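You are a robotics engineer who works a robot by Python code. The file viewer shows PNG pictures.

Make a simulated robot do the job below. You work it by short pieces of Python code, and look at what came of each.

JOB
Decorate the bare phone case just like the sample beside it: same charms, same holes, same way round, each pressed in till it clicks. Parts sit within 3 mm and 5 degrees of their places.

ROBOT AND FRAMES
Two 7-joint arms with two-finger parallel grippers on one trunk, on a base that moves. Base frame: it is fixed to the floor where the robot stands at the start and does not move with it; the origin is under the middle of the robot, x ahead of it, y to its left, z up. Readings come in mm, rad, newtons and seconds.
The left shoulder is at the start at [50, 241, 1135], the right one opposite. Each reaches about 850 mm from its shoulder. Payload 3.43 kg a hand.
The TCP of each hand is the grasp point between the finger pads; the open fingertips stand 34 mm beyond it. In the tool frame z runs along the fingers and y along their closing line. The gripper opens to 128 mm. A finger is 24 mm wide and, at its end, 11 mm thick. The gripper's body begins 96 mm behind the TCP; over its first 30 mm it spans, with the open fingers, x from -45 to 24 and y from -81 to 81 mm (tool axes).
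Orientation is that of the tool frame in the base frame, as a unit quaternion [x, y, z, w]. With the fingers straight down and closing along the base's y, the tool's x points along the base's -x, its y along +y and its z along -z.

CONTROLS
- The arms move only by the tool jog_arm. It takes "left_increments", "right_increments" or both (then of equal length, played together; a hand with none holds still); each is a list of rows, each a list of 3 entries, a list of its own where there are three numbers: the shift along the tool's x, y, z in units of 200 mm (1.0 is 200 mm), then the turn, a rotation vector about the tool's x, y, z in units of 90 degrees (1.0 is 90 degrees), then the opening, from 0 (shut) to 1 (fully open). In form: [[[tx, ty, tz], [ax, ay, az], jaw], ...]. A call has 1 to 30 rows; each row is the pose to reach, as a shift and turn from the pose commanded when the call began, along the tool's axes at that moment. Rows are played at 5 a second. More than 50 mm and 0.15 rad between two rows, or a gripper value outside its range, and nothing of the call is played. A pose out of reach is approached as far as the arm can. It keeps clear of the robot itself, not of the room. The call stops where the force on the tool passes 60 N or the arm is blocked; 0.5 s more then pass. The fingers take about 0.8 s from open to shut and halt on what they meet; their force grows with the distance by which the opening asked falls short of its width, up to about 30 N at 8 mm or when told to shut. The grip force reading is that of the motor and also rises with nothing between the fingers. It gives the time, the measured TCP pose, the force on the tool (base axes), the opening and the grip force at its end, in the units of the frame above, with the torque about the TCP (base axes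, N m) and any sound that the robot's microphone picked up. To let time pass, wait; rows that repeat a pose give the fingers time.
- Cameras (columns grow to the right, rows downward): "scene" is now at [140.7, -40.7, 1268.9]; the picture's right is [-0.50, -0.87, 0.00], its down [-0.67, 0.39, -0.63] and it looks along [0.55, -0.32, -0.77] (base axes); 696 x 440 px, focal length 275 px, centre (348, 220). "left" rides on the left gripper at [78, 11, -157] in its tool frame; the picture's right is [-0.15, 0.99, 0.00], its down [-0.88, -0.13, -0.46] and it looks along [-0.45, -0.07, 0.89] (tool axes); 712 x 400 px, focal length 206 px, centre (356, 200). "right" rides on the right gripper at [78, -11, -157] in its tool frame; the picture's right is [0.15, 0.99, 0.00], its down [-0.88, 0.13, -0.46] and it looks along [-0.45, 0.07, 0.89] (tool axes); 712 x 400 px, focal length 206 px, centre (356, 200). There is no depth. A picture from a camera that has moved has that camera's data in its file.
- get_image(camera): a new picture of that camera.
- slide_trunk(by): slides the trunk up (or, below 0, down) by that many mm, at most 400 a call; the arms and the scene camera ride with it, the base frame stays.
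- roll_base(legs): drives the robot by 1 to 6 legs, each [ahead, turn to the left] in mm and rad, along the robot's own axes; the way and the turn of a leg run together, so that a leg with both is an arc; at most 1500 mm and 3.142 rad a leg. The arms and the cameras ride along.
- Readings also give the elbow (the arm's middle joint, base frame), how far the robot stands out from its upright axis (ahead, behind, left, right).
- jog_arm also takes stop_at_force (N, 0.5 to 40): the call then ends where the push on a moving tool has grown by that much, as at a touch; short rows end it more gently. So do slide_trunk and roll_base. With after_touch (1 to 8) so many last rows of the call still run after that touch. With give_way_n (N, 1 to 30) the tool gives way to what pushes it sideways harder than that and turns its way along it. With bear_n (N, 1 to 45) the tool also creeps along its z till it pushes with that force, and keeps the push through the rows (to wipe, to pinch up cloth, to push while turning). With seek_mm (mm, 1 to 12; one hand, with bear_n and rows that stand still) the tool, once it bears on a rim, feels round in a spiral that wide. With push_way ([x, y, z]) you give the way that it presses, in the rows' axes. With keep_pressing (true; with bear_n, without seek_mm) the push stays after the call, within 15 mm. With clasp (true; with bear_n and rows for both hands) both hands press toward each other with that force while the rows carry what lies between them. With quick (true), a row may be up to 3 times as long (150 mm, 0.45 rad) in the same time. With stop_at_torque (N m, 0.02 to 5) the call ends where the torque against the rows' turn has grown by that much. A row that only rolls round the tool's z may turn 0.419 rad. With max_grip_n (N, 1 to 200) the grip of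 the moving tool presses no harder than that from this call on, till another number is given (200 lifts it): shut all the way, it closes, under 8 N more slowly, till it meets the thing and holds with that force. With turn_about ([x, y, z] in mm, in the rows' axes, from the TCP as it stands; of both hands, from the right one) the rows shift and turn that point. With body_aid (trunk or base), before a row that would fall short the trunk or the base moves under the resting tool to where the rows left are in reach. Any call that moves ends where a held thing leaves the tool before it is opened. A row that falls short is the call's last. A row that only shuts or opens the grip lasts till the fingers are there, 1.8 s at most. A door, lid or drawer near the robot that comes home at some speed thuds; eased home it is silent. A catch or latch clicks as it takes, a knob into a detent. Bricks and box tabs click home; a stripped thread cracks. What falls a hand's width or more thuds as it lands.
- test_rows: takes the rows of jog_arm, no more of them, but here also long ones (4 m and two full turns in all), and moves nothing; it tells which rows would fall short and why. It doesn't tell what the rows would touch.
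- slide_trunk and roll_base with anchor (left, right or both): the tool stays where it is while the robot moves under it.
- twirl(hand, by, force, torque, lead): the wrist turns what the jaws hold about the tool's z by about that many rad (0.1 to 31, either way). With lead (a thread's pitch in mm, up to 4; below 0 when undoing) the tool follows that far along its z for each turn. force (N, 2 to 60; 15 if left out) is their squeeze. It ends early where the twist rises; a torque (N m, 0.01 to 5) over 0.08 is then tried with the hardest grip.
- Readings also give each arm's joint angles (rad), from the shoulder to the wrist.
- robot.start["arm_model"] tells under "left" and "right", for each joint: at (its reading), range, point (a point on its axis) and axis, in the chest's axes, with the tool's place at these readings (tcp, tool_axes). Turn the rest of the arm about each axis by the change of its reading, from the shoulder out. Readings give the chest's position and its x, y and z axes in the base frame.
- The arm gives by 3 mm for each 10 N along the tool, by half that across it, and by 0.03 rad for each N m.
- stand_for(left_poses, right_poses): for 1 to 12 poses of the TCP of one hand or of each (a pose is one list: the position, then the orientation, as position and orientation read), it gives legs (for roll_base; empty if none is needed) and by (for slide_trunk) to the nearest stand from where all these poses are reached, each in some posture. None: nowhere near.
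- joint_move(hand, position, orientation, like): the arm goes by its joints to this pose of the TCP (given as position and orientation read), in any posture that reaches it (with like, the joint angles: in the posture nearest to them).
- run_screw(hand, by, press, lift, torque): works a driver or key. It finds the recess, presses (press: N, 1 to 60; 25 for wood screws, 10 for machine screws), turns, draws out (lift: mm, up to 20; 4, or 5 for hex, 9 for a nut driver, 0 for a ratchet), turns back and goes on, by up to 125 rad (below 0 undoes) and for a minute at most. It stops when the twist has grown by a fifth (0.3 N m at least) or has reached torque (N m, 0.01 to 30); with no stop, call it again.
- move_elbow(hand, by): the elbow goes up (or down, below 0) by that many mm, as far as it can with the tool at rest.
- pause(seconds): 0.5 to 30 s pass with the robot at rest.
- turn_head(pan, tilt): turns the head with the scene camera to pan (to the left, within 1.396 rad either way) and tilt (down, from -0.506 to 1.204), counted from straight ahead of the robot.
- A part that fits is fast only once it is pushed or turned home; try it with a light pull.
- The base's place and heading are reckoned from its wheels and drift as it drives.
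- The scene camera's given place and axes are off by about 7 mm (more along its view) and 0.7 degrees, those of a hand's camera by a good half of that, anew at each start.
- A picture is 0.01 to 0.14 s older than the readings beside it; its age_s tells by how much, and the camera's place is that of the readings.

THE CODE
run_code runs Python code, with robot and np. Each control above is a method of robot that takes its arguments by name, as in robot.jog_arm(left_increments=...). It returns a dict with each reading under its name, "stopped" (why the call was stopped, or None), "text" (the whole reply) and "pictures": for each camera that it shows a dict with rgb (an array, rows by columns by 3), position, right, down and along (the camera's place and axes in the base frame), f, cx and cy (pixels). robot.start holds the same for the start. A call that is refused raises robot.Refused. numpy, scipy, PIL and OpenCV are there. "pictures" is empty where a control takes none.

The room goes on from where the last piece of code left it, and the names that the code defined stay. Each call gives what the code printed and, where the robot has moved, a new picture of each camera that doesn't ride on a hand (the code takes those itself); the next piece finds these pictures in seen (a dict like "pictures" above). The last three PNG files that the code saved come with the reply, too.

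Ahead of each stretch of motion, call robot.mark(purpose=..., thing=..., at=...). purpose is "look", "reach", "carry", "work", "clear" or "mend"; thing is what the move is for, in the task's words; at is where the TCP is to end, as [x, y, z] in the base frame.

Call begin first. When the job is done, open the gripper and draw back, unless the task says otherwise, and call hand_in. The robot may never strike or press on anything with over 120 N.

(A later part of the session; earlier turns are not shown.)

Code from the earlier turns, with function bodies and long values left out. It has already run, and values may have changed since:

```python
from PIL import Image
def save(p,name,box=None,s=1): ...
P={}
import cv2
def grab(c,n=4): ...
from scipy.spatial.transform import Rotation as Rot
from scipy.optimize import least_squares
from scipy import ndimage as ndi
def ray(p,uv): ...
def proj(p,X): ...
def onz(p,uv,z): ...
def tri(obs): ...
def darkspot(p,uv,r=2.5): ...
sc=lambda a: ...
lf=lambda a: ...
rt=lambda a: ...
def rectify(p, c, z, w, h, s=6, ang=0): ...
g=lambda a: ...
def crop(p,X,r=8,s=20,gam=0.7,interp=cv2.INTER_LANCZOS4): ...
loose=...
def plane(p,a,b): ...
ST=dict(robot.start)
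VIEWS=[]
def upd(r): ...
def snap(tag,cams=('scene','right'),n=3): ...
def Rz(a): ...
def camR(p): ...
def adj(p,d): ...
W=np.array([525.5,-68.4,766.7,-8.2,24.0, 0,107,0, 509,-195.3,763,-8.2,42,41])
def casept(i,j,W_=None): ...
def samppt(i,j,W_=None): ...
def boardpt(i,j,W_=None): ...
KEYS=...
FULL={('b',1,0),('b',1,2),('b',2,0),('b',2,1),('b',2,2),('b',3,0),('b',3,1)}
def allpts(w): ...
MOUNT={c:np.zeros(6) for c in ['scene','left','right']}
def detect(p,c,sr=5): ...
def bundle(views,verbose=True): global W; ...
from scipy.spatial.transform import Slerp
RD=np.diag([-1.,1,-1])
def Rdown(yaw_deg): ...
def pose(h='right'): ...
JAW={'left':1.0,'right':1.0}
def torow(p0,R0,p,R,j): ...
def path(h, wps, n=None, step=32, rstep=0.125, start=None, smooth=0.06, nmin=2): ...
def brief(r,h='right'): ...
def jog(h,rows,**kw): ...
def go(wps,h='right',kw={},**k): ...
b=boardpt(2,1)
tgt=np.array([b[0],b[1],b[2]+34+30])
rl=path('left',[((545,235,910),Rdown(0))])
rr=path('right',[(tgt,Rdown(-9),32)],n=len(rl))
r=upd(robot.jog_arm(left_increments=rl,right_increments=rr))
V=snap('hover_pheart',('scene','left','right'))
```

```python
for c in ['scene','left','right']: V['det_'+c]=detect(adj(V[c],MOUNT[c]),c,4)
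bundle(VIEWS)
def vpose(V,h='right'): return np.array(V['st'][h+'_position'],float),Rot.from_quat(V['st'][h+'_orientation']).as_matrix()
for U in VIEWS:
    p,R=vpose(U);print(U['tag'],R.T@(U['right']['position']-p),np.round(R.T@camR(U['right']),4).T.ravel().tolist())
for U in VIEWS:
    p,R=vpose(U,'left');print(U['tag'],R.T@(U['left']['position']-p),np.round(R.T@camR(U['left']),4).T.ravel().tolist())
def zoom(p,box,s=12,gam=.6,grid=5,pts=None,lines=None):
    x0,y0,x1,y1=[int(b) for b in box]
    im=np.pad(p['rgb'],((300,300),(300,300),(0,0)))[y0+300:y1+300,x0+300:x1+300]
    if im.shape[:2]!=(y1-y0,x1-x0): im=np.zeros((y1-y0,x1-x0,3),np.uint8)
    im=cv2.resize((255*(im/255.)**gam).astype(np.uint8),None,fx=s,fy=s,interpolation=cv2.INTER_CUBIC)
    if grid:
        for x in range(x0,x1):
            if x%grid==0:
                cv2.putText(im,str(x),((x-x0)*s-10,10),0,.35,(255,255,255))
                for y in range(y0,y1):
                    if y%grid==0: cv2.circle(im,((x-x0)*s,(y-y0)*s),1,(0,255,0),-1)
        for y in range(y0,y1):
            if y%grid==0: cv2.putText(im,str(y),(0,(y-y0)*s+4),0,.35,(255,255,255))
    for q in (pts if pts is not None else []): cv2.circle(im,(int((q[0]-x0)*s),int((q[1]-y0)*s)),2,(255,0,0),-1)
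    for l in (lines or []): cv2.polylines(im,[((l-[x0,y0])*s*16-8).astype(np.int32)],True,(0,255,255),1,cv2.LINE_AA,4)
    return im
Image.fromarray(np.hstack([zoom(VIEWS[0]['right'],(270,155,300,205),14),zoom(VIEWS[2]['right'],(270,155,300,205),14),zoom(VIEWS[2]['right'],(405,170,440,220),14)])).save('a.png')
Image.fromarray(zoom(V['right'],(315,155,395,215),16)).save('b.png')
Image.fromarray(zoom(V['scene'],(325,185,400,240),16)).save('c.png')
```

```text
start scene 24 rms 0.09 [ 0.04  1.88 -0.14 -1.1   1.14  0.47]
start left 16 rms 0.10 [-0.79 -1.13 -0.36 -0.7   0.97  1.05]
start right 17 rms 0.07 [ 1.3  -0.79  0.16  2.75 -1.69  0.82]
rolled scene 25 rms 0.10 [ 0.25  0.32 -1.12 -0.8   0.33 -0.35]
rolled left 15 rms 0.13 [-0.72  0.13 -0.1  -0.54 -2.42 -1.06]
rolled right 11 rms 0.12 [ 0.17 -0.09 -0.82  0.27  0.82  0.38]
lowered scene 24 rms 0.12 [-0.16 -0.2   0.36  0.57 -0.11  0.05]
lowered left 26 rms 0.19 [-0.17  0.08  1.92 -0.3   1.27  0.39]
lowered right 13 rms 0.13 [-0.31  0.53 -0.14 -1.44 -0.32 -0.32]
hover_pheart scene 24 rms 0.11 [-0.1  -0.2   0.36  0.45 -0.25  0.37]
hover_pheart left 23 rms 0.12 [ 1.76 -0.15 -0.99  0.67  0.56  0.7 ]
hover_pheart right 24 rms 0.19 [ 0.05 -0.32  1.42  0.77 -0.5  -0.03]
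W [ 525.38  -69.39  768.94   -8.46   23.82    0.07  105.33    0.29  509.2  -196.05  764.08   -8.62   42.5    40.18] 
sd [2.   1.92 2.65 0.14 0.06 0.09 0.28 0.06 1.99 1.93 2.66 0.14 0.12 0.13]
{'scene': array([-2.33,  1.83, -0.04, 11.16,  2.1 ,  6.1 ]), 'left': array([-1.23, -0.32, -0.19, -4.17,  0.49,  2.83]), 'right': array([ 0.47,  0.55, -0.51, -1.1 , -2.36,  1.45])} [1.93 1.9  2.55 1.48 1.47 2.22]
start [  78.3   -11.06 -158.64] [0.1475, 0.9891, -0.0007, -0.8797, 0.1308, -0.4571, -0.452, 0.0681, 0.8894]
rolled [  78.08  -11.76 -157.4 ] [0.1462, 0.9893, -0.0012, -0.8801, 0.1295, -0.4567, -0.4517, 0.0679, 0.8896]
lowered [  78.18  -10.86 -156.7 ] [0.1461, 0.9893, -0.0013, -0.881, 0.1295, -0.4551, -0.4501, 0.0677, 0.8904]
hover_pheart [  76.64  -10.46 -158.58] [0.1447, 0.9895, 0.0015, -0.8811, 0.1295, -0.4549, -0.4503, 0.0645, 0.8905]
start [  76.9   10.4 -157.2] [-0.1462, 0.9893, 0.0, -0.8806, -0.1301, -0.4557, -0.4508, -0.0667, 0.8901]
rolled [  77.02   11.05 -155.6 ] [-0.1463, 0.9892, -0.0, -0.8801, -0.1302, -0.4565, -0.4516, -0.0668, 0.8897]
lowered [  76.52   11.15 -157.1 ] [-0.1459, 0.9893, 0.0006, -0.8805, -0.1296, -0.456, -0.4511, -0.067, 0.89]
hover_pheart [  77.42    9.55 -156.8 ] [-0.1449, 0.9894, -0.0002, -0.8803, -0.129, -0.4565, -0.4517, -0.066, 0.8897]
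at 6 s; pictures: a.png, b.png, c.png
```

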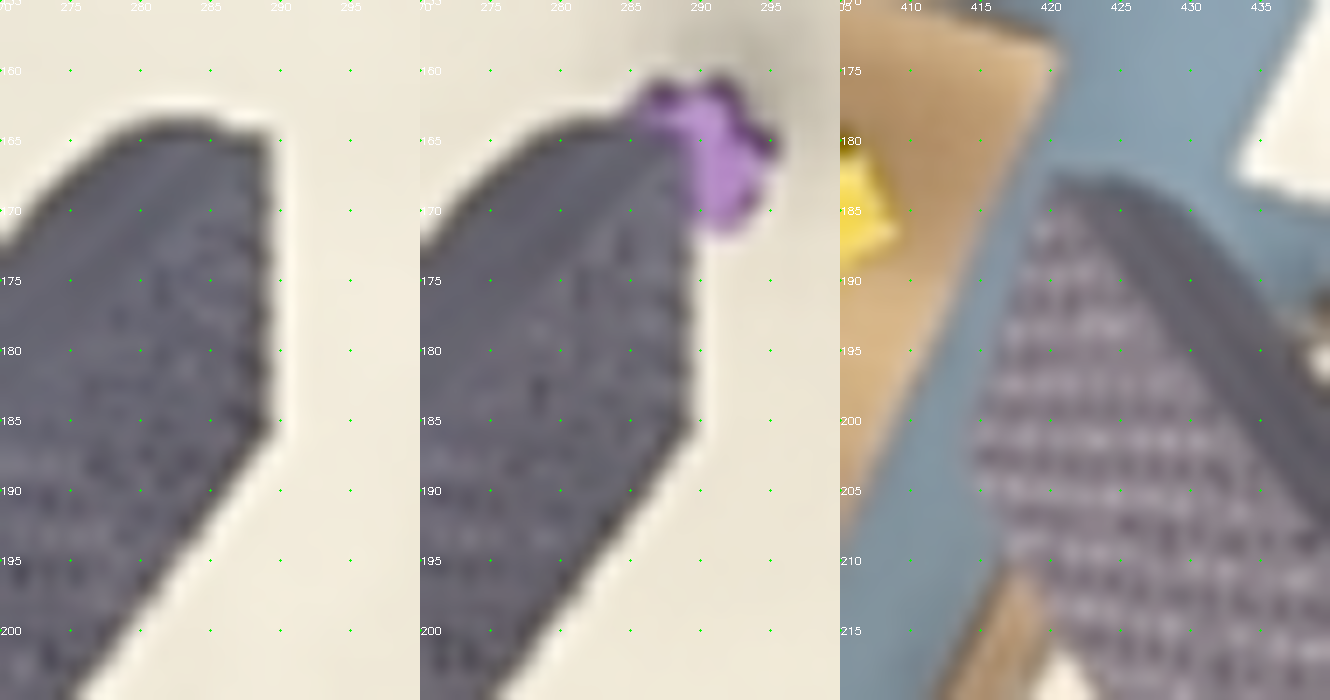

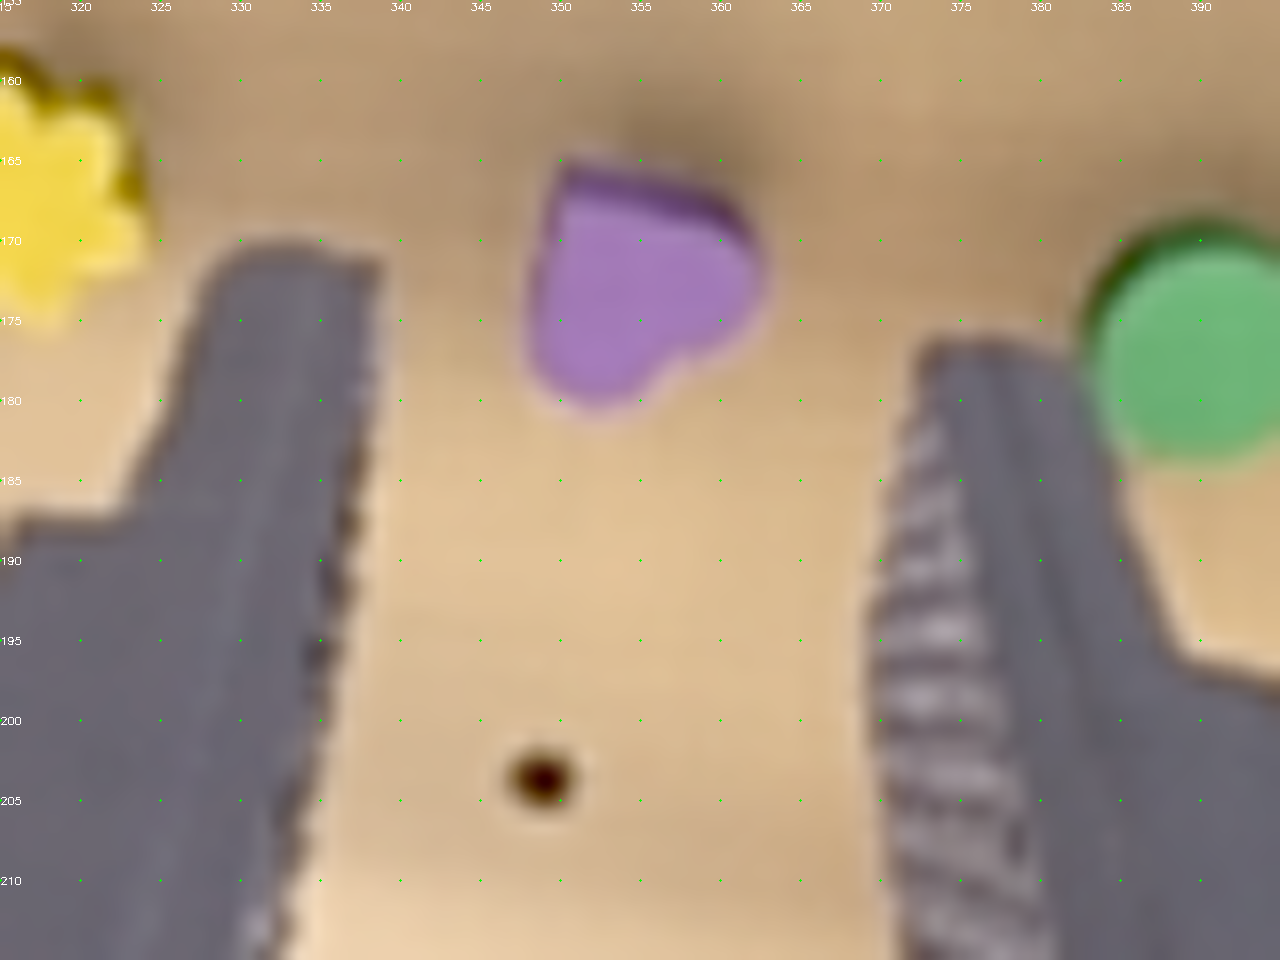

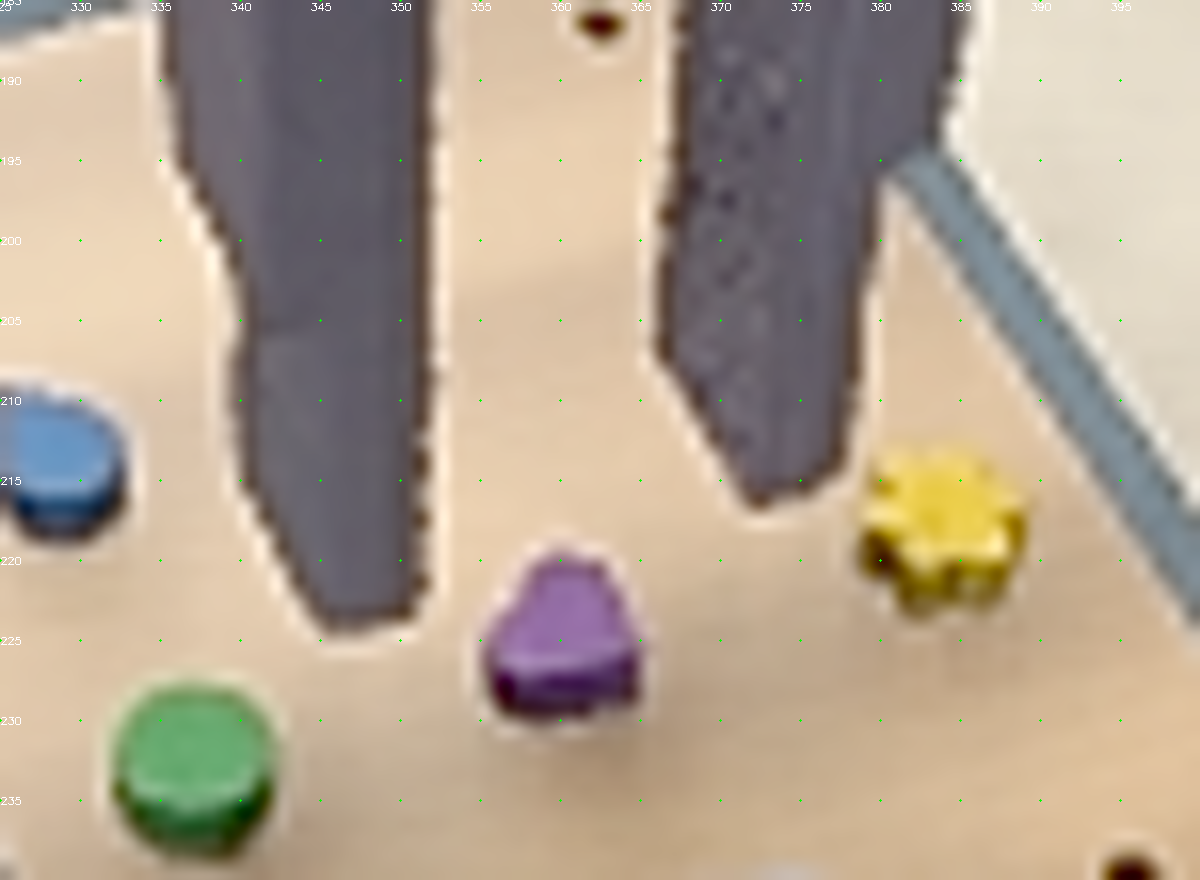

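```python
def proj(p,X):
    X=np.asarray(X,float)-p['position'];z=X@p['along']
    x=(X@p['right'])/z;y=(X@p['down'])/z;k=1+p.get('k',0)*np.minimum(x*x+y*y,6)
    return np.stack([p['cx']+p['f']*x*k,p['cy']+p['f']*y*k],-1)
def ray(p,uv):
    xd=np.array([uv[0]-p['cx'],uv[1]-p['cy']])/p['f'];x=xd.copy()
    for i in range(12): x=xd/(1+p.get('k',0)*(x@x))
    d=p['along']+p['right']*x[0]+p['down']*x[1];return d/np.linalg.norm(d)
def adj(p,d):
    R=camR(p);q=dict(p);q['position']=p['position']+R@d[:3];R2=R@Rot.from_rotvec(d[3:6]*1e-3).as_matrix()
    q['right'],q['down'],q['along']=R2.T
    if len(d)>6: q['k']=d[6]*1e-3;q['f']=p['f']*(1+d[7]*1e-3)
    return q
W=np.append(W[:14],W[4])
def casept(i,j,W_=None):
    w=W if W_ is None else W_
    return w[:3]+Rz(np.radians(w[3]))@np.array([(2-i)*w[4],(1-j)*w[14],0])
def samppt(i,j,W_=None):
    w=W if W_ is None else W_
    return w[:3]+Rz(np.radians(w[3]))@(np.array([w[5],w[6],0])+Rz(np.radians(w[7]))@np.array([(2-i)*w[4],(1-j)*w[14],0]))
def Rz(a):
    c,s=np.cos(a),np.sin(a);return np.array([[c,-s,0],[s,c,0],[0,0,1.]])
MOUNT={c:np.append(m[:6],[0,0]) for c,m in MOUNT.items()}
def bundle(views,verbose=True):
    global W
    items=[(V,c) for V in views for c in ['scene','left','right'] if c in V and len(V.get('det_'+c,{}))>=3]
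    cams=['scene','left','right'];NW=15
    x0=np.concatenate([W]+[MOUNT[c] for c in cams]+[V.get('d_'+c,np.zeros(6)) for V,c in items])
    pre=[(camR(V[c]),V[c]['position'],np.array(list(V['det_'+c].keys())),np.array(list(V['det_'+c].values())),V[c]['f'],np.array([V[c]['cx'],V[c]['cy']]),cams.index(c),(4 if V['tag']=='start' else 1)) for V,c in items]
    def res(x):
        X=allpts(x[:NW]);out=[]
        M=x[NW:NW+24].reshape(3,8);D=np.vstack([M[:,:6],x[NW+24:].reshape(-1,6)]);RR=Rot.from_rotvec(D[:,3:]*1e-3).as_matrix()
        for n,(R,o,idx,uv,f,cc,ci,lo) in enumerate(pre):
            o1=o+R@D[ci,:3];R1=R@RR[ci];o2=o1+R1@D[3+n,:3];R2=R1@RR[3+n]
            Y=(X[idx]-o2)@R2;y=Y[:,:2]/Y[:,2:];y=y*(1+M[ci,6]*1e-3*(y*y).sum(1,keepdims=True))*(1+M[ci,7]*1e-3)
            out.append(((cc+f*y-uv)/0.1).ravel())
            out.append(D[3+n]/np.array([.5,.5,.5,1.5,1.5,1.5])/lo)
        out.append((M/np.array([[5,5,7,9,9,9,20,5],[3,3,4,5,5,5,20,5],[3,3,4,5,5,5,20,5]])).ravel())
        return np.concatenate(out)
    s=least_squares(res,x0,loss='soft_l1',f_scale=2,max_nfev=25);x=s.x
    W=x[:NW]
    for i,c in enumerate(cams): MOUNT[c]=x[NW+8*i:NW+8+8*i]
    X=allpts(W)
    for n,(V,c) in enumerate(items):
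        V['d_'+c]=x[NW+24+6*n:NW+30+6*n];V['c_'+c]=adj(adj(V[c],MOUNT[c]),V['d_'+c])
        e=np.array([proj(V['c_'+c],X[k])-uv for k,uv in V['det_'+c].items()])
        if verbose: print(V['tag'],c,len(e),'rms %.2f'%e.std(),V['d_'+c])
    cov=np.linalg.inv(s.jac.T@s.jac);sd=np.sqrt(np.diag(cov))
    print('W',W,'\nsd',sd[:NW]);print(MOUNT,sd[NW+16:NW+24])
bundle(VIEWS)
# nominal camera in the tool frame
CT={}
for h in ['left','right']:
    ps=[];Rs=[]
    for U in VIEWS:
        p,R=vpose(U,h);ps.append(R.T@(U[h]['position']-p));Rs.append(R.T@camR(U[h]))
    Rm=Rot.from_matrix(Rs).mean().as_matrix()
    CT[h]=dict(position=np.array([77.7,11 if h=='left' else -11,-157.2]),right=Rm[:,0],down=Rm[:,1],along=Rm[:,2],f=206.1,cx=356.,cy=200.)
ct=adj(CT['right'],MOUNT['right'])
for z in [32,34]:
  for uv in [(289.6,164.3),(289.8,175),(289.6,185.8),(419.8,182.3),(417,192),(414.4,202.5),(339,171.2),(338.5,180),(372.3,176),(371,185),(369,195)]: print(uv,onz(ct,uv,z))
```

```text
start scene 24 rms 0.06 [-0.14  1.02  0.5   0.25  0.39  0.58]
start left 16 rms 0.05 [ 0.17  0.41 -0.32  0.3   1.98  0.34]
start right 17 rms 0.04 [ 0.07  0.62  1.47  2.86 -0.32 -0.01]
rolled scene 25 rms 0.04 [ 0.11  0.15 -0.03 -0.48  0.13  0.1 ]
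rolled left 15 rms 0.04 [-0.44 -0.02  0.27 -0.19 -1.   -1.07]
rolled right 11 rms 0.06 [ 0.09 -0.03 -0.12  0.28  0.36  0.93]
lowered scene 24 rms 0.04 [-0.09 -0.11  0.02  0.33  0.03 -0.21]
lowered left 26 rms 0.07 [0.11 0.08 0.34 0.22 1.31 0.31]
lowered right 13 rms 0.05 [-0.15  0.66 -0.35 -1.83  0.3  -0.52]
hover_pheart scene 24 rms 0.04 [-0.03 -0.12 -0.03  0.17 -0.07  0.16]
hover_pheart left 23 rms 0.07 [ 0.24 -0.12 -0.66 -0.   -0.81  0.91]
hover_pheart right 24 rms 0.05 [ 0.05 -0.65  0.37  1.52 -0.61 -0.23]
W [ 522.01  -70.37  771.82   -8.45   23.44    0.07  104.72    0.04  505.64 -195.92  767.51   -8.53   41.97   39.89   23.94] 
sd [2.08 2.   2.59 0.14 0.06 0.07 0.27 0.05 2.08 2.01 2.6  0.14 0.12 0.12 0.06]
{'scene': array([-1.45, -2.56, -1.11,  1.31,  3.93,  3.41, -1.2 ,  1.1 ]), 'left': array([-2.27, -1.2 ,  1.06,  0.49, -5.03,  2.28, -0.16,  0.36]), 'right': array([-0.08,  0.36, -0.33,  2.85,  0.43,  1.68, -2.79, -1.31])} [2.01 1.95 2.65 1.7  2.01 2.33 1.67 3.14]
(289.6, 164.3) [ 10.66 -64.7   32.  ]
(289.8, 175) [ -0.16 -64.5   32.  ]
(289.6, 185.8) [-11.71 -64.69  32.  ]
(419.8, 182.3) [10.69 62.95 32.  ]
(417, 192) [ 0.02 63.14 32.  ]
(414.4, 202.5) [-12.03  63.8   32.  ]
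(339, 171.2) [ 10.59 -17.53  32.  ]
(338.5, 180) [  1.49 -17.04  32.  ]
(372.3, 176) [10.4  15.16 32.  ]
(371, 185) [ 0.86 15.59 32.  ]
(369, 195) [-10.32  15.53  32.  ]
(289.6, 164.3) [  9.96 -65.26  34.  ]
(289.8, 175) [ -0.98 -65.07  34.  ]
(289.6, 185.8) [-12.65 -65.26  34.  ]
(419.8, 182.3) [ 9.98 63.73 34.  ]
(417, 192) [-0.79 63.93 34.  ]
(414.4, 202.5) [-12.98  64.59  34.  ]
(339, 171.2) [  9.89 -17.6   34.  ]
(338.5, 180) [  0.69 -17.1   34.  ]
(372.3, 176) [ 9.69 15.43 34.  ]
(371, 185) [ 0.05 15.87 34.  ]
(369, 195) [-11.25  15.81  34.  ]
at 6 s; pictures: none, as the robot has not moved
```

```python
TIPC=camR(ct).T@(np.array([-1.3,-0.75,34])-ct['position']);print(TIPC)
def bundle(views,verbose=True):
    global W
    items=[(V,c) for V in views for c in ['scene','left','right'] if c in V and len(V.get('det_'+c,{}))>=3]
    cams=['scene','left','right'];NW=15
    x0=np.concatenate([W]+[MOUNT[c][:6] for c in cams]+[V.get('d_'+c,np.zeros(6)) for V,c in items])
    pre=[(camR(V[c]),V[c]['position'],np.array(list(V['det_'+c].keys())),np.array(list(V['det_'+c].values())),V[c]['f'],np.array([V[c]['cx'],V[c]['cy']]),cams.index(c),(4 if V['tag']=='start' else 1)) for V,c in items]
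    def res(x):
        X=allpts(x[:NW]);out=[]
        D=x[NW:].reshape(-1,6);RR=Rot.from_rotvec(D[:,3:]*1e-3).as_matrix()
        for n,(R,o,idx,uv,f,cc,ci,lo) in enumerate(pre):
            o1=o+R@D[ci,:3];R1=R@RR[ci];o2=o1+R1@D[3+n,:3];R2=R1@RR[3+n]
            Y=(X[idx]-o2)@R2
            out.append(((cc+f*Y[:,:2]/Y[:,2:]-uv)/0.08).ravel())
            out.append(D[3+n]/np.array([.5,.5,.5,1.5,1.5,1.5])/lo)
        out.append((D[:3]/np.array([[5,5,7,9,9,9],[3,3,4,5,5,5],[3,3,4,5,5,5]])).ravel())
        out.append((x[[4,14,12,13]]-[23.5,24,42,40])/0.01)
        out.append((CT['right']['position']+camR(CT['right'])@(D[2,:3]+RR[2]@TIPC)-[0,0,34])/0.05)
        return np.concatenate(out)
    s=least_squares(res,x0,loss='soft_l1',f_scale=2,max_nfev=40);x=s.x
    W=x[:NW]
    for i,c in enumerate(cams): MOUNT[c]=x[NW+6*i:NW+6+6*i]
    X=allpts(W)
    for n,(V,c) in enumerate(items):
        V['d_'+c]=x[NW+18+6*n:NW+24+6*n];V['c_'+c]=adj(adj(V[c],MOUNT[c]),V['d_'+c]);V['c_'+c]['cam']=c
        e=np.array([proj(V['c_'+c],X[k])-uv for k,uv in V['det_'+c].items()])
        if verbose: print(V['tag'],c,len(e),'rms %.2f'%e.std(),V['d_'+c])
    print('W',W);print(MOUNT)
bundle(VIEWS)
def arc(c,r,a0,a1,n): 
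    a=np.linspace(a0,a1,n);return np.stack([c[0]+r*np.cos(a),c[1]+r*np.sin(a)],1)
def poly(kind,q):
    if kind=='star':
        a=np.arange(10)*np.pi/5;r=np.array([q[0],q[1]]*5);return np.stack([r*np.cos(a),r*np.sin(a)],1)
    if kind=='disc': return arc((0,0),q[0],0,2*np.pi,25)[:-1]
    if kind=='flower':
        a=np.arange(48)*np.pi/24;b=(a+np.pi/6)%(np.pi/3)-np.pi/6;c=q[0]-q[1]
        r=np.maximum(c*np.cos(b)+np.sqrt(np.maximum(q[1]**2-(c*np.sin(b))**2,0)),q[2]);return np.stack([r*np.cos(a),r*np.sin(a)],1)
    if kind=='bow': return np.array([[q[2],0],[q[1],q[0]],[-q[1],q[0]],[-q[2],0],[-q[1],-q[0]],[q[1],-q[0]]])
    if kind=='drop':
        t=np.arccos(q[2]/(q[0]-q[1]));return np.vstack([[q[0],0],arc((q[1],0),q[2],t,2*np.pi-t,18)])
    if kind=='heart':
        tip,cx,cy,r=q;a0=-np.arcsin(min(cy/r,.999));d=np.hypot(tip-cx,cy);a1=np.arctan2(-cy,tip-cx)+2*np.pi-np.arccos(r/d)
        A=arc((cx,cy),r,a0,a1,12);return np.vstack([A,[tip,0],(A*[1,-1])[:0:-1]])
SH=dict(star=[9,5],disc=[8.2],flower=[9,3,6.5],bow=[8.2,6.5,4],drop=[9.5,-2,6.5],heart=[-9,2.8,3.4,4.8])
DIM=dict(T=6.,rp=1.8,L=8.)
PSF=dict(scene=[.55,.8,1.2],right=[.6,.5,1.3],left=[1.0,0,1.3])
SS=8
def faces(kind,q=None,dim=None,pin=True):
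    dim=dim or DIM;out=[]
    parts=[(poly(kind,SH[kind] if q is None else q),0,dim['T'])]
    if pin: parts.append((arc((0,0),dim['rp'],0,2*np.pi,11)[:-1],-dim['L'],0))
    for Pn,z0,z1 in parts:
        n=len(Pn);Vt=np.vstack([np.c_[Pn,np.full(n,z0)],np.c_[Pn,np.full(n,z1)]])
        e=np.roll(Pn,-1,0)-Pn;N=np.c_[e[:,1],-e[:,0],np.zeros(n)];N/=np.linalg.norm(N,axis=1,keepdims=True)+1e-9
        out.append((Vt,N,n))
    return out
def render(p,box,F,pos,R):
    x0,y0,x1,y1=box;ids=np.zeros(((y1-y0)*SS,(x1-x0)*SS),np.uint8);feat=[np.zeros(7)]
    cl=R.T@(p['position']-pos)
    for Vt,N,n in (F[::-1] if cl[2]>0 else F):
        uv=np.round(((proj(p,pos+Vt@R.T)-[x0,y0])*SS-.5)*16).astype(np.int32)
        mid=(Vt[:n]+np.roll(Vt[:n],-1,0))/2;d=cl-mid;vis=(d*N).sum(1)>0;Nw=N@R.T
        for i in np.argsort(-np.linalg.norm(d[:,:2],axis=1)):
            if vis[i]:
                j=(i+1)%n;cv2.fillConvexPoly(ids,uv[[i,j,j+n,i+n]],len(feat),8,4);feat.append([1,0,0,1,*Nw[i]])
        if cl[2]>Vt[n,2] and Vt[n,2]>0: cv2.fillPoly(ids,[uv[n:]],len(feat),8,4);feat.append([1,1,0,0,0,0,0])
        if cl[2]<Vt[0,2]: cv2.fillPoly(ids,[uv[:n]],len(feat),8,4);feat.append([1,0,1,0,0,0,0])
    h,w=y1-y0,x1-x0;nf=len(feat)
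    cell=(np.arange(h*SS)[:,None]//SS*w+np.arange(w*SS)[None]//SS)
    cov=np.bincount((cell*nf+ids).ravel(),minlength=h*w*nf).reshape(h*w,nf)/SS**2
    return (cov@np.array(feat,float)).reshape(h,w,7)
def blur(a,ps):
    b=ndi.gaussian_filter(a,(ps[0],ps[0],0));return b+ps[1]*(b-ndi.gaussian_filter(b,(ps[2],ps[2],0))) if ps[1] else b
def mkobs(p,pos,R,kind,pin=True,marg=3,occ=None):
    F=faces(kind,pin=pin);uv=proj(p,pos+np.vstack([f[0] for f in F])@R.T)
    box=[int(uv[:,0].min()-marg-2),int(uv[:,1].min()-marg-2),int(uv[:,0].max()+marg+3),int(uv[:,1].max()+marg+3)]
    m=render(p,box,F,pos,R)[...,0]>.1;m=ndi.distance_transform_edt(~m)<=marg
    for o in (occ or []):
        mm=np.zeros(m.shape,np.uint8);cv2.fillConvexPoly(mm,cv2.convexHull(np.round((proj(p,o)-box[:2]-.5)*16).astype(np.int32)),1,8,4);m&=mm==0
    ys,xs=np.mgrid[-1:1:m.shape[0]*1j,-1:1:m.shape[1]*1j]
    return dict(p=p,box=box,m=m,img=p['f32'][box[1]:box[3],box[0]:box[2]],B=np.stack([xs*0+1,xs,ys,xs*xs,xs*ys,ys*ys],-1))
def resid(o,F,pos,R,psf=None,full=False):
    a=blur(render(o['p'],o['box'],F,pos,R),psf or PSF[o['p']['cam']])
    A=np.concatenate([a,(1-a[...,:1])*o['B']],-1);Am=A[o['m']];y=o['img'][o['m']]
    lam=np.array([0,.03,.1,.03,.15,.15,.15,0,.05,.05,.6,.6,.6]+[.02]*(A.shape[-1]-13))+1e-6
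    c=np.linalg.solve(Am.T@Am+np.diag(lam),Am.T@y)
    return A@c if full else (Am@c-y).ravel()
def lm(f,x0,steps,it=12):
    x=np.array(x0,float);steps=np.array(steps,float);r=f(x);mu=1e-3
    for k in range(it):
        J=np.stack([(f(x+np.eye(len(x))[i]*steps[i])-f(x-np.eye(len(x))[i]*steps[i]))/2 for i in range(len(x))],1);H=J.T@J;g=J.T@r;ok=False
        for t in range(5):
            d=-np.linalg.solve(H+mu*np.trace(H)/len(x)*np.eye(len(x)),g);d/=max(1,np.abs(d).max()/6);r2=f(x+d*steps)
            if r2@r2<r@r: x=x+d*steps;r=r2;mu/=4;ok=True;break
            mu*=8
        if not ok or np.abs(d).max()<.05: break
    return x,np.sqrt((r**2).mean())
def showfit(obs,kind,pos,R,pin=True,sz=230):
    F=faces(kind,pin=pin);cols=[]
    for o in obs:
        ims=[o['img'],np.where(o['m'][...,None],resid(o,F,pos,R,full=True),o['img']*.5)];h,w=o['m'].shape;n=max(h,w)
        cols.append(np.vstack([cv2.resize(np.pad((255*(np.clip(i,0,255)/255)**.7).astype(np.uint8),((0,n-h),(0,n-w),(0,0))),(sz,sz),interpolation=cv2.INTER_CUBIC) for i in ims]))
    return np.hstack(cols)
SAMP=dict(pfl=('flower',0,0),ystar=('star',0,2),rheart=('heart',1,1),drop=('drop',2,0),bow=('bow',2,2),ofl=('flower',3,1),green=('disc',3,2),pheart=('heart',4,0),bstar=('star',4,1))
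import time;t0=time.time()
cams4=[VIEWS[3]['c_scene'],VIEWS[3]['c_right'],VIEWS[2]['c_left'],VIEWS[3]['c_left'],VIEWS[2]['c_right']]
pos=boardpt(2,0);obs=[mkobs(p,pos,np.eye(3),'disc',False) for p in cams4]
def f(x):
    F=faces('disc',[x[3]],dict(DIM,T=x[4]),False);ps=dict(scene=list(x[5:8]),right=list(x[8:11]),left=list(x[11:14]))
    return np.concatenate([resid(o,F,pos+x[:3],np.eye(3),ps[o['p']['cam']]) for o in obs])
x,e=lm(f,[0,0,0,8.2,6]+PSF['scene']+PSF['right']+[1,.1,1.3],[.15]*5+[.03,.1,.1]*3,20);print(x,e,time.time()-t0)
PSF=dict(scene=list(x[5:8]),right=list(x[8:11]),left=list(x[11:14]));SH['disc']=[x[3]];DIM['T']=x[4]
Image.fromarray(showfit(obs,'disc',pos+x[:3],np.eye(3),False)).save('a.png')
```

```text
[ -1.53 -16.06 206.86]
start scene 24 rms 0.06 [-0.09  0.91  0.23  0.29  0.48  0.57]
start left 16 rms 0.05 [ 0.03  0.48 -0.77  0.52  2.16  0.34]
start right 17 rms 0.04 [ 0.09  0.56  0.74  2.6  -1.06 -0.2 ]
rolled scene 25 rms 0.04 [ 0.13  0.05 -0.08 -0.19  0.08  0.19]
rolled left 15 rms 0.04 [-0.5   0.01  0.25 -0.28 -1.08 -1.42]
rolled right 11 rms 0.06 [-0.03  0.03 -0.39  0.01 -0.08  1.24]
lowered scene 24 rms 0.04 [-0.11 -0.06  0.05  0.15  0.06 -0.26]
lowered left 26 rms 0.07 [-0.06  0.08  0.4   0.5   1.3   0.44]
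lowered right 13 rms 0.05 [-0.11  0.66 -0.28 -1.8   0.34 -0.71]
hover_pheart scene 24 rms 0.05 [-0.04 -0.05  0.    0.02 -0.06  0.13]
hover_pheart left 23 rms 0.07 [ 0.57 -0.17 -0.66 -0.14 -0.78  1.14]
hover_pheart right 24 rms 0.06 [ 0.08 -0.75  0.7   1.93 -0.06 -0.24]
W [ 521.23  -68.87  770.78   -8.47   23.49    0.11  104.96    0.03  504.72 -194.73  766.45   -8.53   42.01   40.     24.  ]
{'scene': array([-2.16, -1.5 , -1.93,  0.07,  4.16,  3.68]), 'left': array([-0.36, -2.02,  1.07,  1.2 , -5.67,  2.76]), 'right': array([ 0.32, -0.52, -0.85,  3.67,  2.95,  2.48])}
[-0.28 -0.    0.54  7.68  7.27  0.45  0.3   4.03  0.76  1.18  0.38  1.18  0.77 -0.15] 7.009665126164648 1.8585829734802246
at 6 s; pictures: a.png
```

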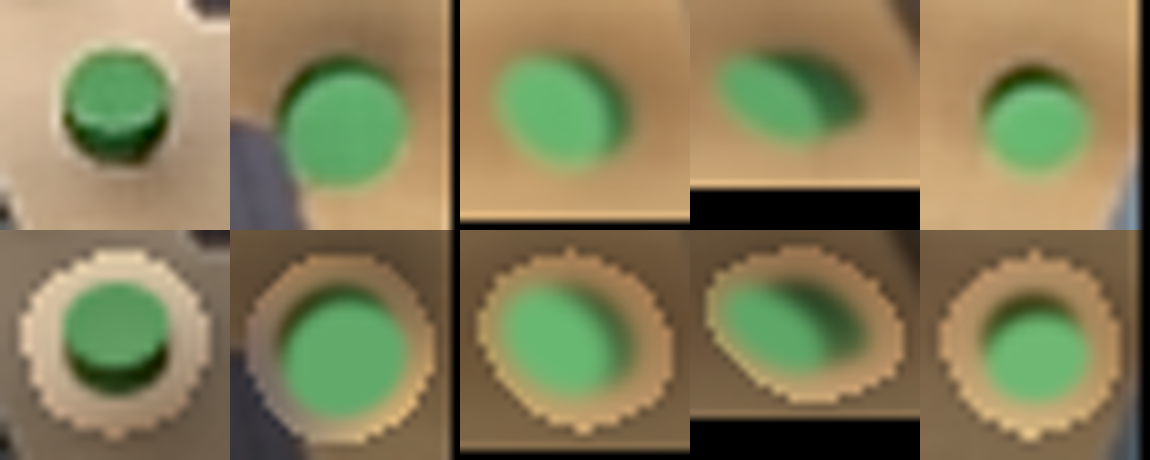

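```python
def tpose(V):
    # tool pose as the right camera gives it
    ct=adj(CT['right'],MOUNT['right']);R=camR(V['c_right'])@camR(ct).T
    return V['c_right']['position']-R@ct['position'],R
def fingers(V,m=1.5):
    p,R=tpose(V);w=V['st']['right_gripper_width']/2;out=[]
    for s in(-1,1):
        pts=[[x*(11.5+m),s*y,z] for x in(-1,1) for z,th in[(34+m,10),(-30,15),(-96,20)] for y in(w-m,w+th+m)]
        out.append(p+np.array(pts)@R.T)
    out.append(p+np.array([[x,y,z] for x in(-45,24) for y in(-81,81) for z in(-92,-125)])@R.T)
    return out
def vobs(lst,pos,R,kind,pin=True,extra=[],marg=3,m=1.5):
    out=[]
    for V,c in lst:
        try: o=mkobs(V['c_'+c],pos,R,kind,pin,marg,fingers(V,m)+extra)
        except Exception as e: continue
        if o['m'].sum()>40 and o['img'].shape[:2]==o['m'].shape: out.append(o)
    return out
Vs=VIEWS
L5=[(Vs[3],'scene'),(Vs[3],'right'),(Vs[2],'left'),(Vs[3],'left'),(Vs[2],'right')]
DIM['T']=7.3
obs=vobs(L5,pos,np.eye(3),'disc',False)
def f(x):
    F=faces('disc',[x[3]],dict(DIM,T=x[4]),False);ps=dict(scene=[x[5],x[6],1.],right=[x[7],x[8],1.],left=[x[9],x[10],1.5])
    return np.concatenate([resid(o,F,pos+x[:3],np.eye(3),ps[o['p']['cam']]) for o in obs])
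x,e=lm(f,[0,0,0,7.8,7.3,.45,1,.6,.8,1.1,.3],[.15]*5+[.03,.1]*3,30);print(x,e)
PSF=dict(scene=[x[5],x[6],1.],right=[x[7],x[8],1.],left=[x[9],x[10],1.5]);SH['disc']=[x[3]];DIM['T']=x[4]
def cyl(c,r=9.5): return np.array([[c[0]+r*np.cos(a),c[1]+r*np.sin(a),c[2]+z] for a in np.linspace(0,6.28,13) for z in(0,8)])
BRD=dict(drop=('drop',1,0,3),rstar=('star',1,2,-8),pheart=('heart',2,1,29),yfl=('flower',2,2,15),ystar=('star',3,0,18),bheart=('heart',3,1,-17))
ims=[];BPOSE={}
for kind in ['heart','star','flower','drop','bow']:
    it=[]
    for n,(k,i,j) in SAMP.items():
        if k==kind: it.append(('s_'+n,samppt(i,j),W[3],vobs(L5[:4],samppt(i,j),Rz(np.radians(W[3])),k,False,[cyl(samppt(a,b)) for m_,(_,a,b) in SAMP.items() if m_!=n],2)))
    for n,(k,i,j,a) in BRD.items():
        if k==kind: it.append(('b_'+n,boardpt(i,j),a,vobs([L5[q] for q in(0,1,2,4)],boardpt(i,j),Rz(np.radians(a)),k,False)))
    nq=len(SH[kind])
    def f(x):
        F=faces(kind,x[:nq],dict(DIM,T=x[nq]),False)
        return np.concatenate([resid(o,F,p0+[0,0,x[nq+1+2*m]],Rz(np.radians(x[nq+2+2*m]))) for m,(n,p0,a,ob) in enumerate(it) for o in ob])
    x,e=lm(f,list(SH[kind])+[DIM['T']]+sum([[0,a] for n,p0,a,ob in it],[]),[.15]*(nq+1)+[.15,1.5]*len(it),15)
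    SH[kind]=list(x[:nq]);print(kind,x[:nq],'T %.2f'%x[nq],'e %.1f'%e,[(n,x[nq+1+2*m:nq+3+2*m]) for m,(n,*_) in enumerate(it)])
    for m,(n,p0,a,ob) in enumerate(it): BPOSE[n]=x[nq+2+2*m]
    im=showfit(ob,kind,p0+[0,0,x[-2]],Rz(np.radians(x[-1])),False,130);ims.append(np.pad(im,((0,0),(0,520-im.shape[1]),(0,0))))
Image.fromarray(np.vstack([np.hstack(ims[:3]),np.hstack(ims[3:]+[ims[0]*0])])).save('a.png')
```

```text
[-0.34 -0.01  0.67  7.6   7.69  0.43  0.45  0.62  0.28  0.99 -0.09] 5.349237978407104
heart [-7.23  2.62  3.45  4.73] T 7.76 e 7.0 [('s_rheart', array([ 0.75, -8.55])), ('s_pheart', array([ 0.71, -7.58])), ('b_pheart', array([ 0.47, 30.33])), ('b_bheart', array([  0.6 , -20.59]))]
star [8.55 5.16] T 7.55 e 8.3 [('s_ystar', array([ 0.68, -9.18])), ('s_bstar', array([ 0.8 , -8.47])), ('b_rstar', array([ 0.53, -8.85])), ('b_ystar', array([ 0.71, 18.24]))]
flower [8.52 2.5  6.2 ] T 7.64 e 10.1 [('s_pfl', array([ 0.74, -8.57])), ('s_ofl', array([ 0.64, -9.66])), ('b_yfl', array([0.85, 9.29]))]
drop [ 8.62 -2.04  6.47] T 7.75 e 6.9 [('s_drop', array([ 0.79, -8.15])), ('b_drop', array([0.69, 7.14]))]
bow [7.55 5.63 2.75] T 7.88 e 13.8 [('s_bow', array([ 0.4 , -8.84]))]
at 6 s; pictures: a.png
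```

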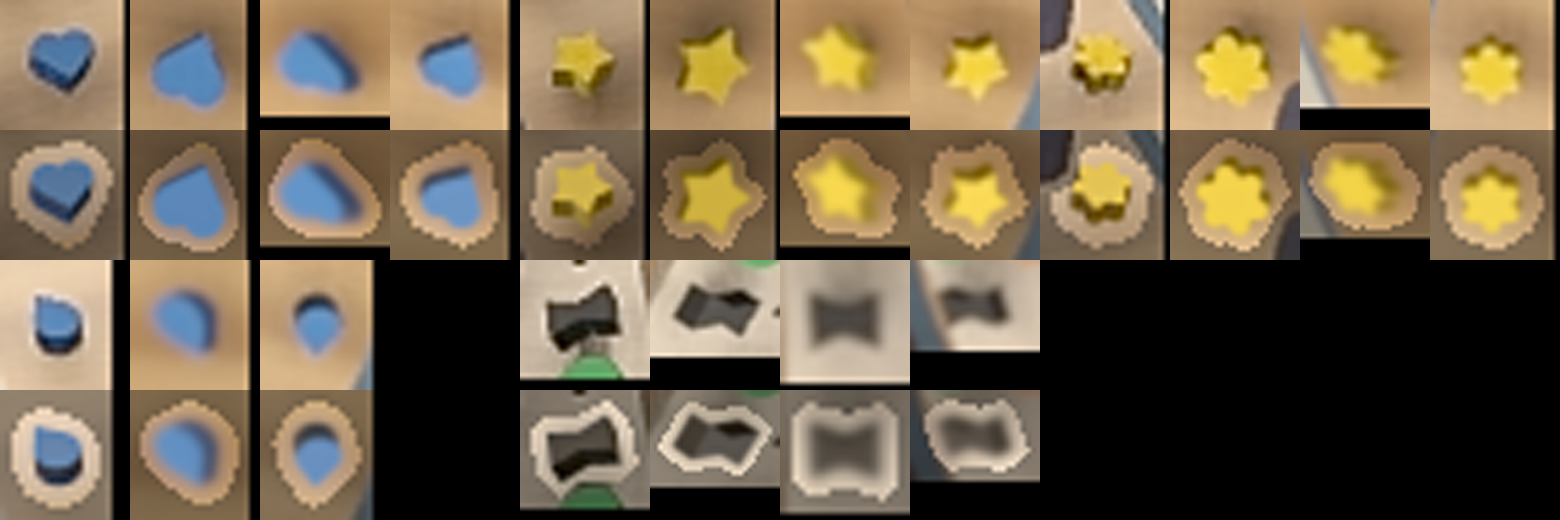

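```python
DIM['T']=7.75;PSF['left']=[1.0,0,1.5]
def fit6(obs,kind,c0,R0,it=12,pin=True):
    # c0: centre of the head
    F=faces(kind,pin=pin)
    def un(x): R=Rot.from_rotvec(x[3:]).as_matrix()@R0;return c0+x[:3],R
    def f(x):
        c,R=un(x);return np.concatenate([resid(o,F,c-R[:,2]*DIM['T']/2,R) for o in obs])
    x,e=lm(f,np.zeros(6),[.2]*3+[.035]*3,it);return (*un(x),e)
def ballobs(lst,c,r=13,extra=[],m=1.5):
    out=[]
    for V,cam in lst:
        if 'c_'+cam not in V: continue
        p=V['c_'+cam];S_=Rot.random(80,random_state=0).apply([r,0,0]);uv=proj(p,c+S_)
        box=[int(uv[:,0].min()-3),int(uv[:,1].min()-3),int(uv[:,0].max()+4),int(uv[:,1].max()+4)]
        if box[0]<0 or box[1]<0 or box[2]>p['rgb'].shape[1] or box[3]>p['rgb'].shape[0]: continue
        def fill(o):
            mm=np.zeros((box[3]-box[1],box[2]-box[0]),np.uint8);cv2.fillConvexPoly(mm,cv2.convexHull(np.round((proj(p,o)-box[:2]-.5)*16).astype(np.int32)),1,8,4);return mm>0
        mk=fill(c+S_);n0=mk.sum()
        for o in fingers(V,m)+extra: mk&=~fill(o)
        if mk.sum()<.3*n0: continue
        ys,xs=np.mgrid[-1:1:mk.shape[0]*1j,-1:1:mk.shape[1]*1j]
        out.append(dict(p=p,box=box,m=mk,img=p['f32'][box[1]:box[3],box[0]:box[2]],B=np.stack([xs*0+1,xs,ys,xs*xs,xs*ys,ys*ys],-1)))
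    return out
def search(obs,kind,c0,n=600,top=8):
    F=faces(kind);Rs=Rot.random(n,random_state=1).as_matrix()
    es=[np.mean(np.concatenate([resid(o,F,c0-R[:,2]*DIM['T']/2,R) for o in obs])**2) for R in Rs]
    return sorted([fit6(obs,kind,c0,Rs[i],8) for i in np.argsort(es)[:top]],key=lambda a:a[2])
def cen(lst,c,col):
    for it in range(3):
        o=[]
        for ob in ballobs(lst,c,14):
            im=ob['img'];w=np.clip(col(im),0,None)*ob['m'];w=np.clip(w/w.max(),.25,.6)-.25;cy,cx=ndi.center_of_mass(w);o.append((ob['p'],(ob['box'][0]+cx+.5,ob['box'][1]+cy+.5)))
        c,e=tri(o)
    return c
KIND=dict(pfl='flower',bow='bow',bstar='star',ofl='flower',rheart='heart',pheart='heart',ystar='star',green='disc',drop='drop')
LV=dict(pfl=[(0,'scene'),(1,'right'),(2,'scene'),(2,'left'),(3,'right')],bow=[(0,'right'),(1,'right'),(1,'left'),(2,'scene'),(2,'left')],bstar=[(0,'scene'),(1,'scene'),(1,'right'),(2,'scene'),(3,'left')],
        rheart=[(0,'scene'),(1,'scene'),(1,'right'),(2,'scene'),(2,'left'),(3,'left')],ofl=[(0,'scene'),(1,'scene'),(1,'right'),(2,'scene'),(2,'left'),(3,'left')])
COL=dict(pfl=lambda i:i[...,2]-i[...,1]+10,bow=lambda i:130-i[...,0],bstar=lambda i:i[...,2]-i[...,0]+20,rheart=lambda i:i[...,0]-i[...,1]-10,ofl=lambda i:i[...,0]-i[...,1]-10)
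LP={};ims=[]
for n in LV:
    lst=[(Vs[i],c) for i,c in LV[n]];c0=cen(lst,np.array(loose[n])+[-4,0,4],COL[n]);obs=ballobs(lst,c0,14)
    rs=search(obs,KIND[n],c0)
    print(n,c0)
    for c,R,e in rs[:3]: print('   ',c,'axis',R[:,2],'up',R[:,0],'e %.2f'%e)
    c,R,e=rs[0];LP[n]=(c,R);im=showfit(obs,KIND[n],c-R[:,2]*DIM['T']/2,R,sz=130);ims.append(np.pad(im,((0,0),(0,780-im.shape[1]),(0,0))))
Image.fromarray(np.hstack([np.vstack(ims[:3]),np.vstack(ims[3:]+[ims[0]*0])])).save('a.png')
```

```text
pfl [ 447.37 -312.16  760.7 ]
    [ 447.45 -312.31  759.22] axis [0.   0.03 1.  ] up [-0.94  0.35 -0.01] e 10.66
    [ 447.49 -312.41  759.08] axis [0.   0.03 1.  ] up [ 0.94 -0.35  0.01] e 10.68
    [ 447.49 -312.4   759.08] axis [0.   0.03 1.  ] up [-0.94  0.35 -0.01] e 10.68
bow [ 604.38 -334.66  758.92]
    [ 605.05 -335.31  758.69] axis [-0.17  0.11  0.98] up [ 0.85 -0.49  0.2 ] e 9.49
    [ 604.97 -335.06  758.89] axis [-0.16  0.13  0.98] up [ 0.85 -0.49  0.21] e 9.56
    [ 604.97 -335.14  758.89] axis [-0.14  0.1   0.99] up [-0.85  0.5  -0.17] e 9.58
bstar [ 662.94 -159.76  760.05]
    [ 662.52 -159.75  759.46] axis [-0.1   0.01  0.99] up [-0.32 -0.95 -0.02] e 9.63
    [ 662.47 -159.74  759.4 ] axis [-0.09  0.03  1.  ] up [0.81 0.58 0.05] e 9.65
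    [ 662.33 -159.69  759.56] axis [-0.1   0.03  0.99] up [ 0.8 -0.6  0.1] e 9.68
rheart [ 648.73 -246.4   755.52]
    [ 649.46 -247.73  754.24] axis [-0.27  0.12  0.96] up [-0.57  0.78 -0.26] e 10.53
    [ 650.06 -247.88  753.66] axis [ 0.79 -0.44 -0.43] up [-0.17  0.52 -0.84] e 11.60
    [ 649.76 -247.74  753.96] axis [ 0.81 -0.45 -0.39] up [-0.13  0.5  -0.85] e 11.67
ofl [ 603.41 -220.58  768.62]
    [ 602.49 -220.24  766.32] axis [ 0.94 -0.32 -0.1 ] up [-0.32 -0.95 -0.02] e 20.35
    [ 602.66 -220.17  766.28] axis [ 0.96 -0.28 -0.08] up [-0.08 -0.54  0.84] e 20.35
    [ 602.58 -220.21  766.34] axis [ 0.95 -0.3  -0.09] up [-0.31 -0.95 -0.02] e 20.36
at 6 s; pictures: a.png
```

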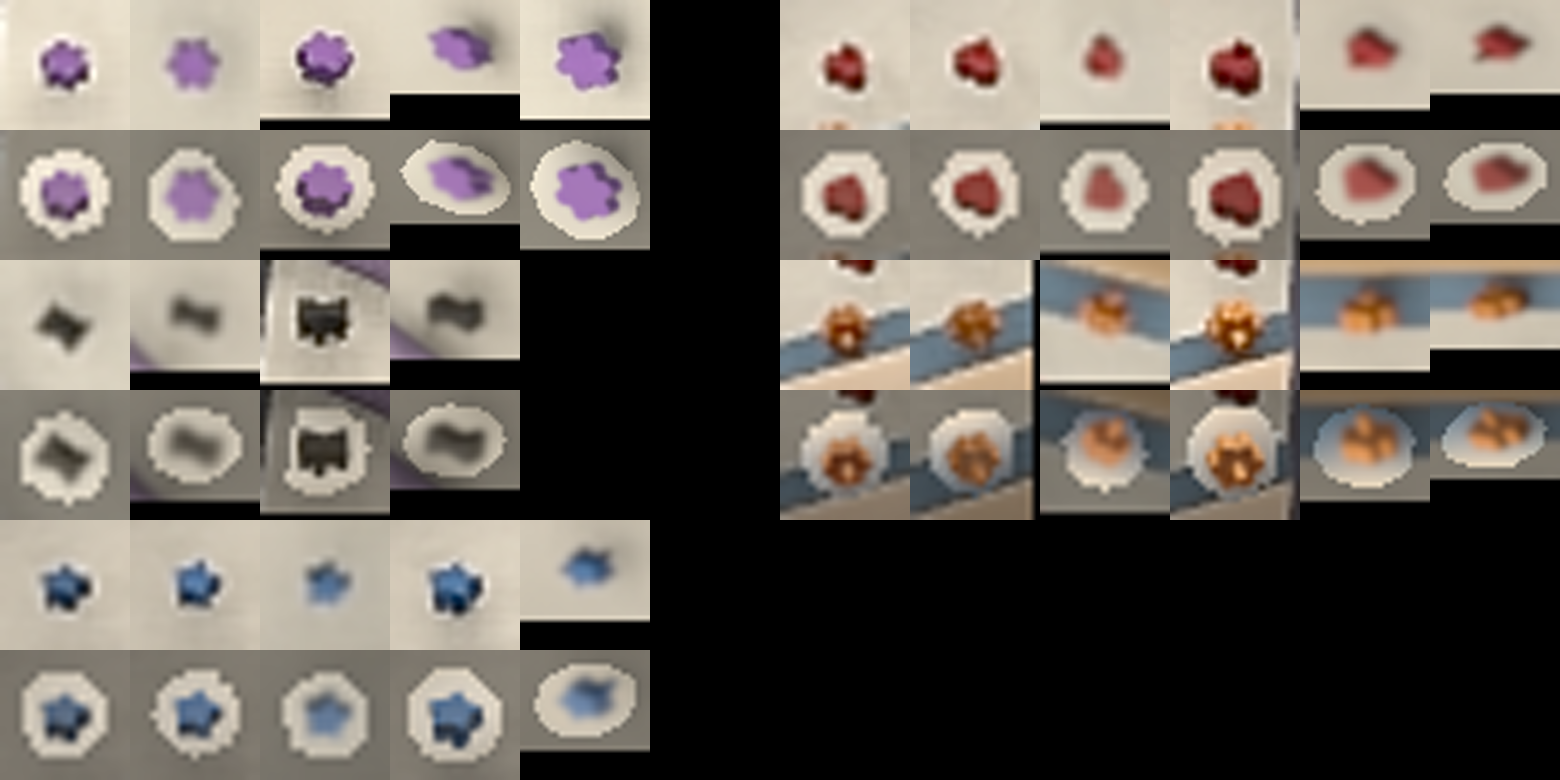

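```python
DIM['L']=7.
def locate(V,verbose=False):
    X=allpts(W)
    for c in ['scene','left','right']:
        if c not in V: continue
        p=adj(V[c],MOUNT[c]);det=detect(p,c,3);d=np.zeros(6)
        for rep in range(2):
            if not det: break
            idx=list(det);uv=np.array(list(det.values()))
            d=least_squares(lambda d:np.r_[((proj(adj(p,d),X[idx])-uv)/.08).ravel(),d/[.5,.5,.5,1.5,1.5,1.5]],d,loss='soft_l1',f_scale=2).x
            e=np.linalg.norm(proj(adj(p,d),X[idx])-uv,axis=1);det={k:det[k] for k,ee in zip(idx,e) if ee<.35}
        V['det_'+c]=det;V['d_'+c]=d;V['c_'+c]=adj(p,d);V['c_'+c]['cam']=c
        if verbose: print(c,len(det),d)
def look(tag,verbose=True):
    global V
    V=snap(tag,('scene','left','right'));locate(V)
    p,R=tpose(V);V['tp']=(p,R)
    if verbose: print(tag,'seen pose',p,'tip',p+34*R[:,2],'yaw %.1f'%yawof(R),'z',np.round(R[:,2],3).tolist(),'n',len(V['det_right']))
    return V
def yawof(R): return np.degrees(np.arctan2(-R[0,1],R[1,1]))
def tipview(V,X=None,r=32,s=8,name='a.png',gam=.7):
    p,R=V['tp'];X=p+30*R[:,2] if X is None else X
    Image.fromarray(np.hstack([crop(V['c_'+c],X,r,s,gam,cv2.INTER_CUBIC) for c in ['scene','right','left']])).save(name)
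def tcp(tip,R): return np.array(tip,float)-34*R[:,2]
ZB=lambda:W[10]+.5
ZC=lambda:W[2]+.5
V['tp']=tpose(V);print(V['tp'][0])
Rg=Rdown(-15.9);tip=boardpt(2,1)+1.9*Rg[:,1];tip[2]=ZB()+2.2;print(tip)
r=go([(tcp(tip+[0,0,10],Rg),Rg,26),(tcp(tip,Rg),Rg,26)],start=V['tp'],n=4)
look('at_pheart');tipview(V)
```

```text
[ 490.08 -191.08  825.57]
[ 484.47 -189.79  769.15]
t 7.6 stopped: None | pos [ 483.2 -191.3  802.8] yaw -16.0 z [0.004, -0.003, -1.0] F [0.9, 0.2, -0.6] T [-0.03, -0.02, 0.03] w 25.7 gf 0.0
    right joints allow a turn about the tool's z of: [4.712, -1.396]
at_pheart seen pose [ 482.82 -190.87  802.96] tip [ 482.86 -190.92  768.96] yaw -15.9 z [0.001, -0.001, -1.0] n 24
at 8 s; pictures: scene, a.png
```

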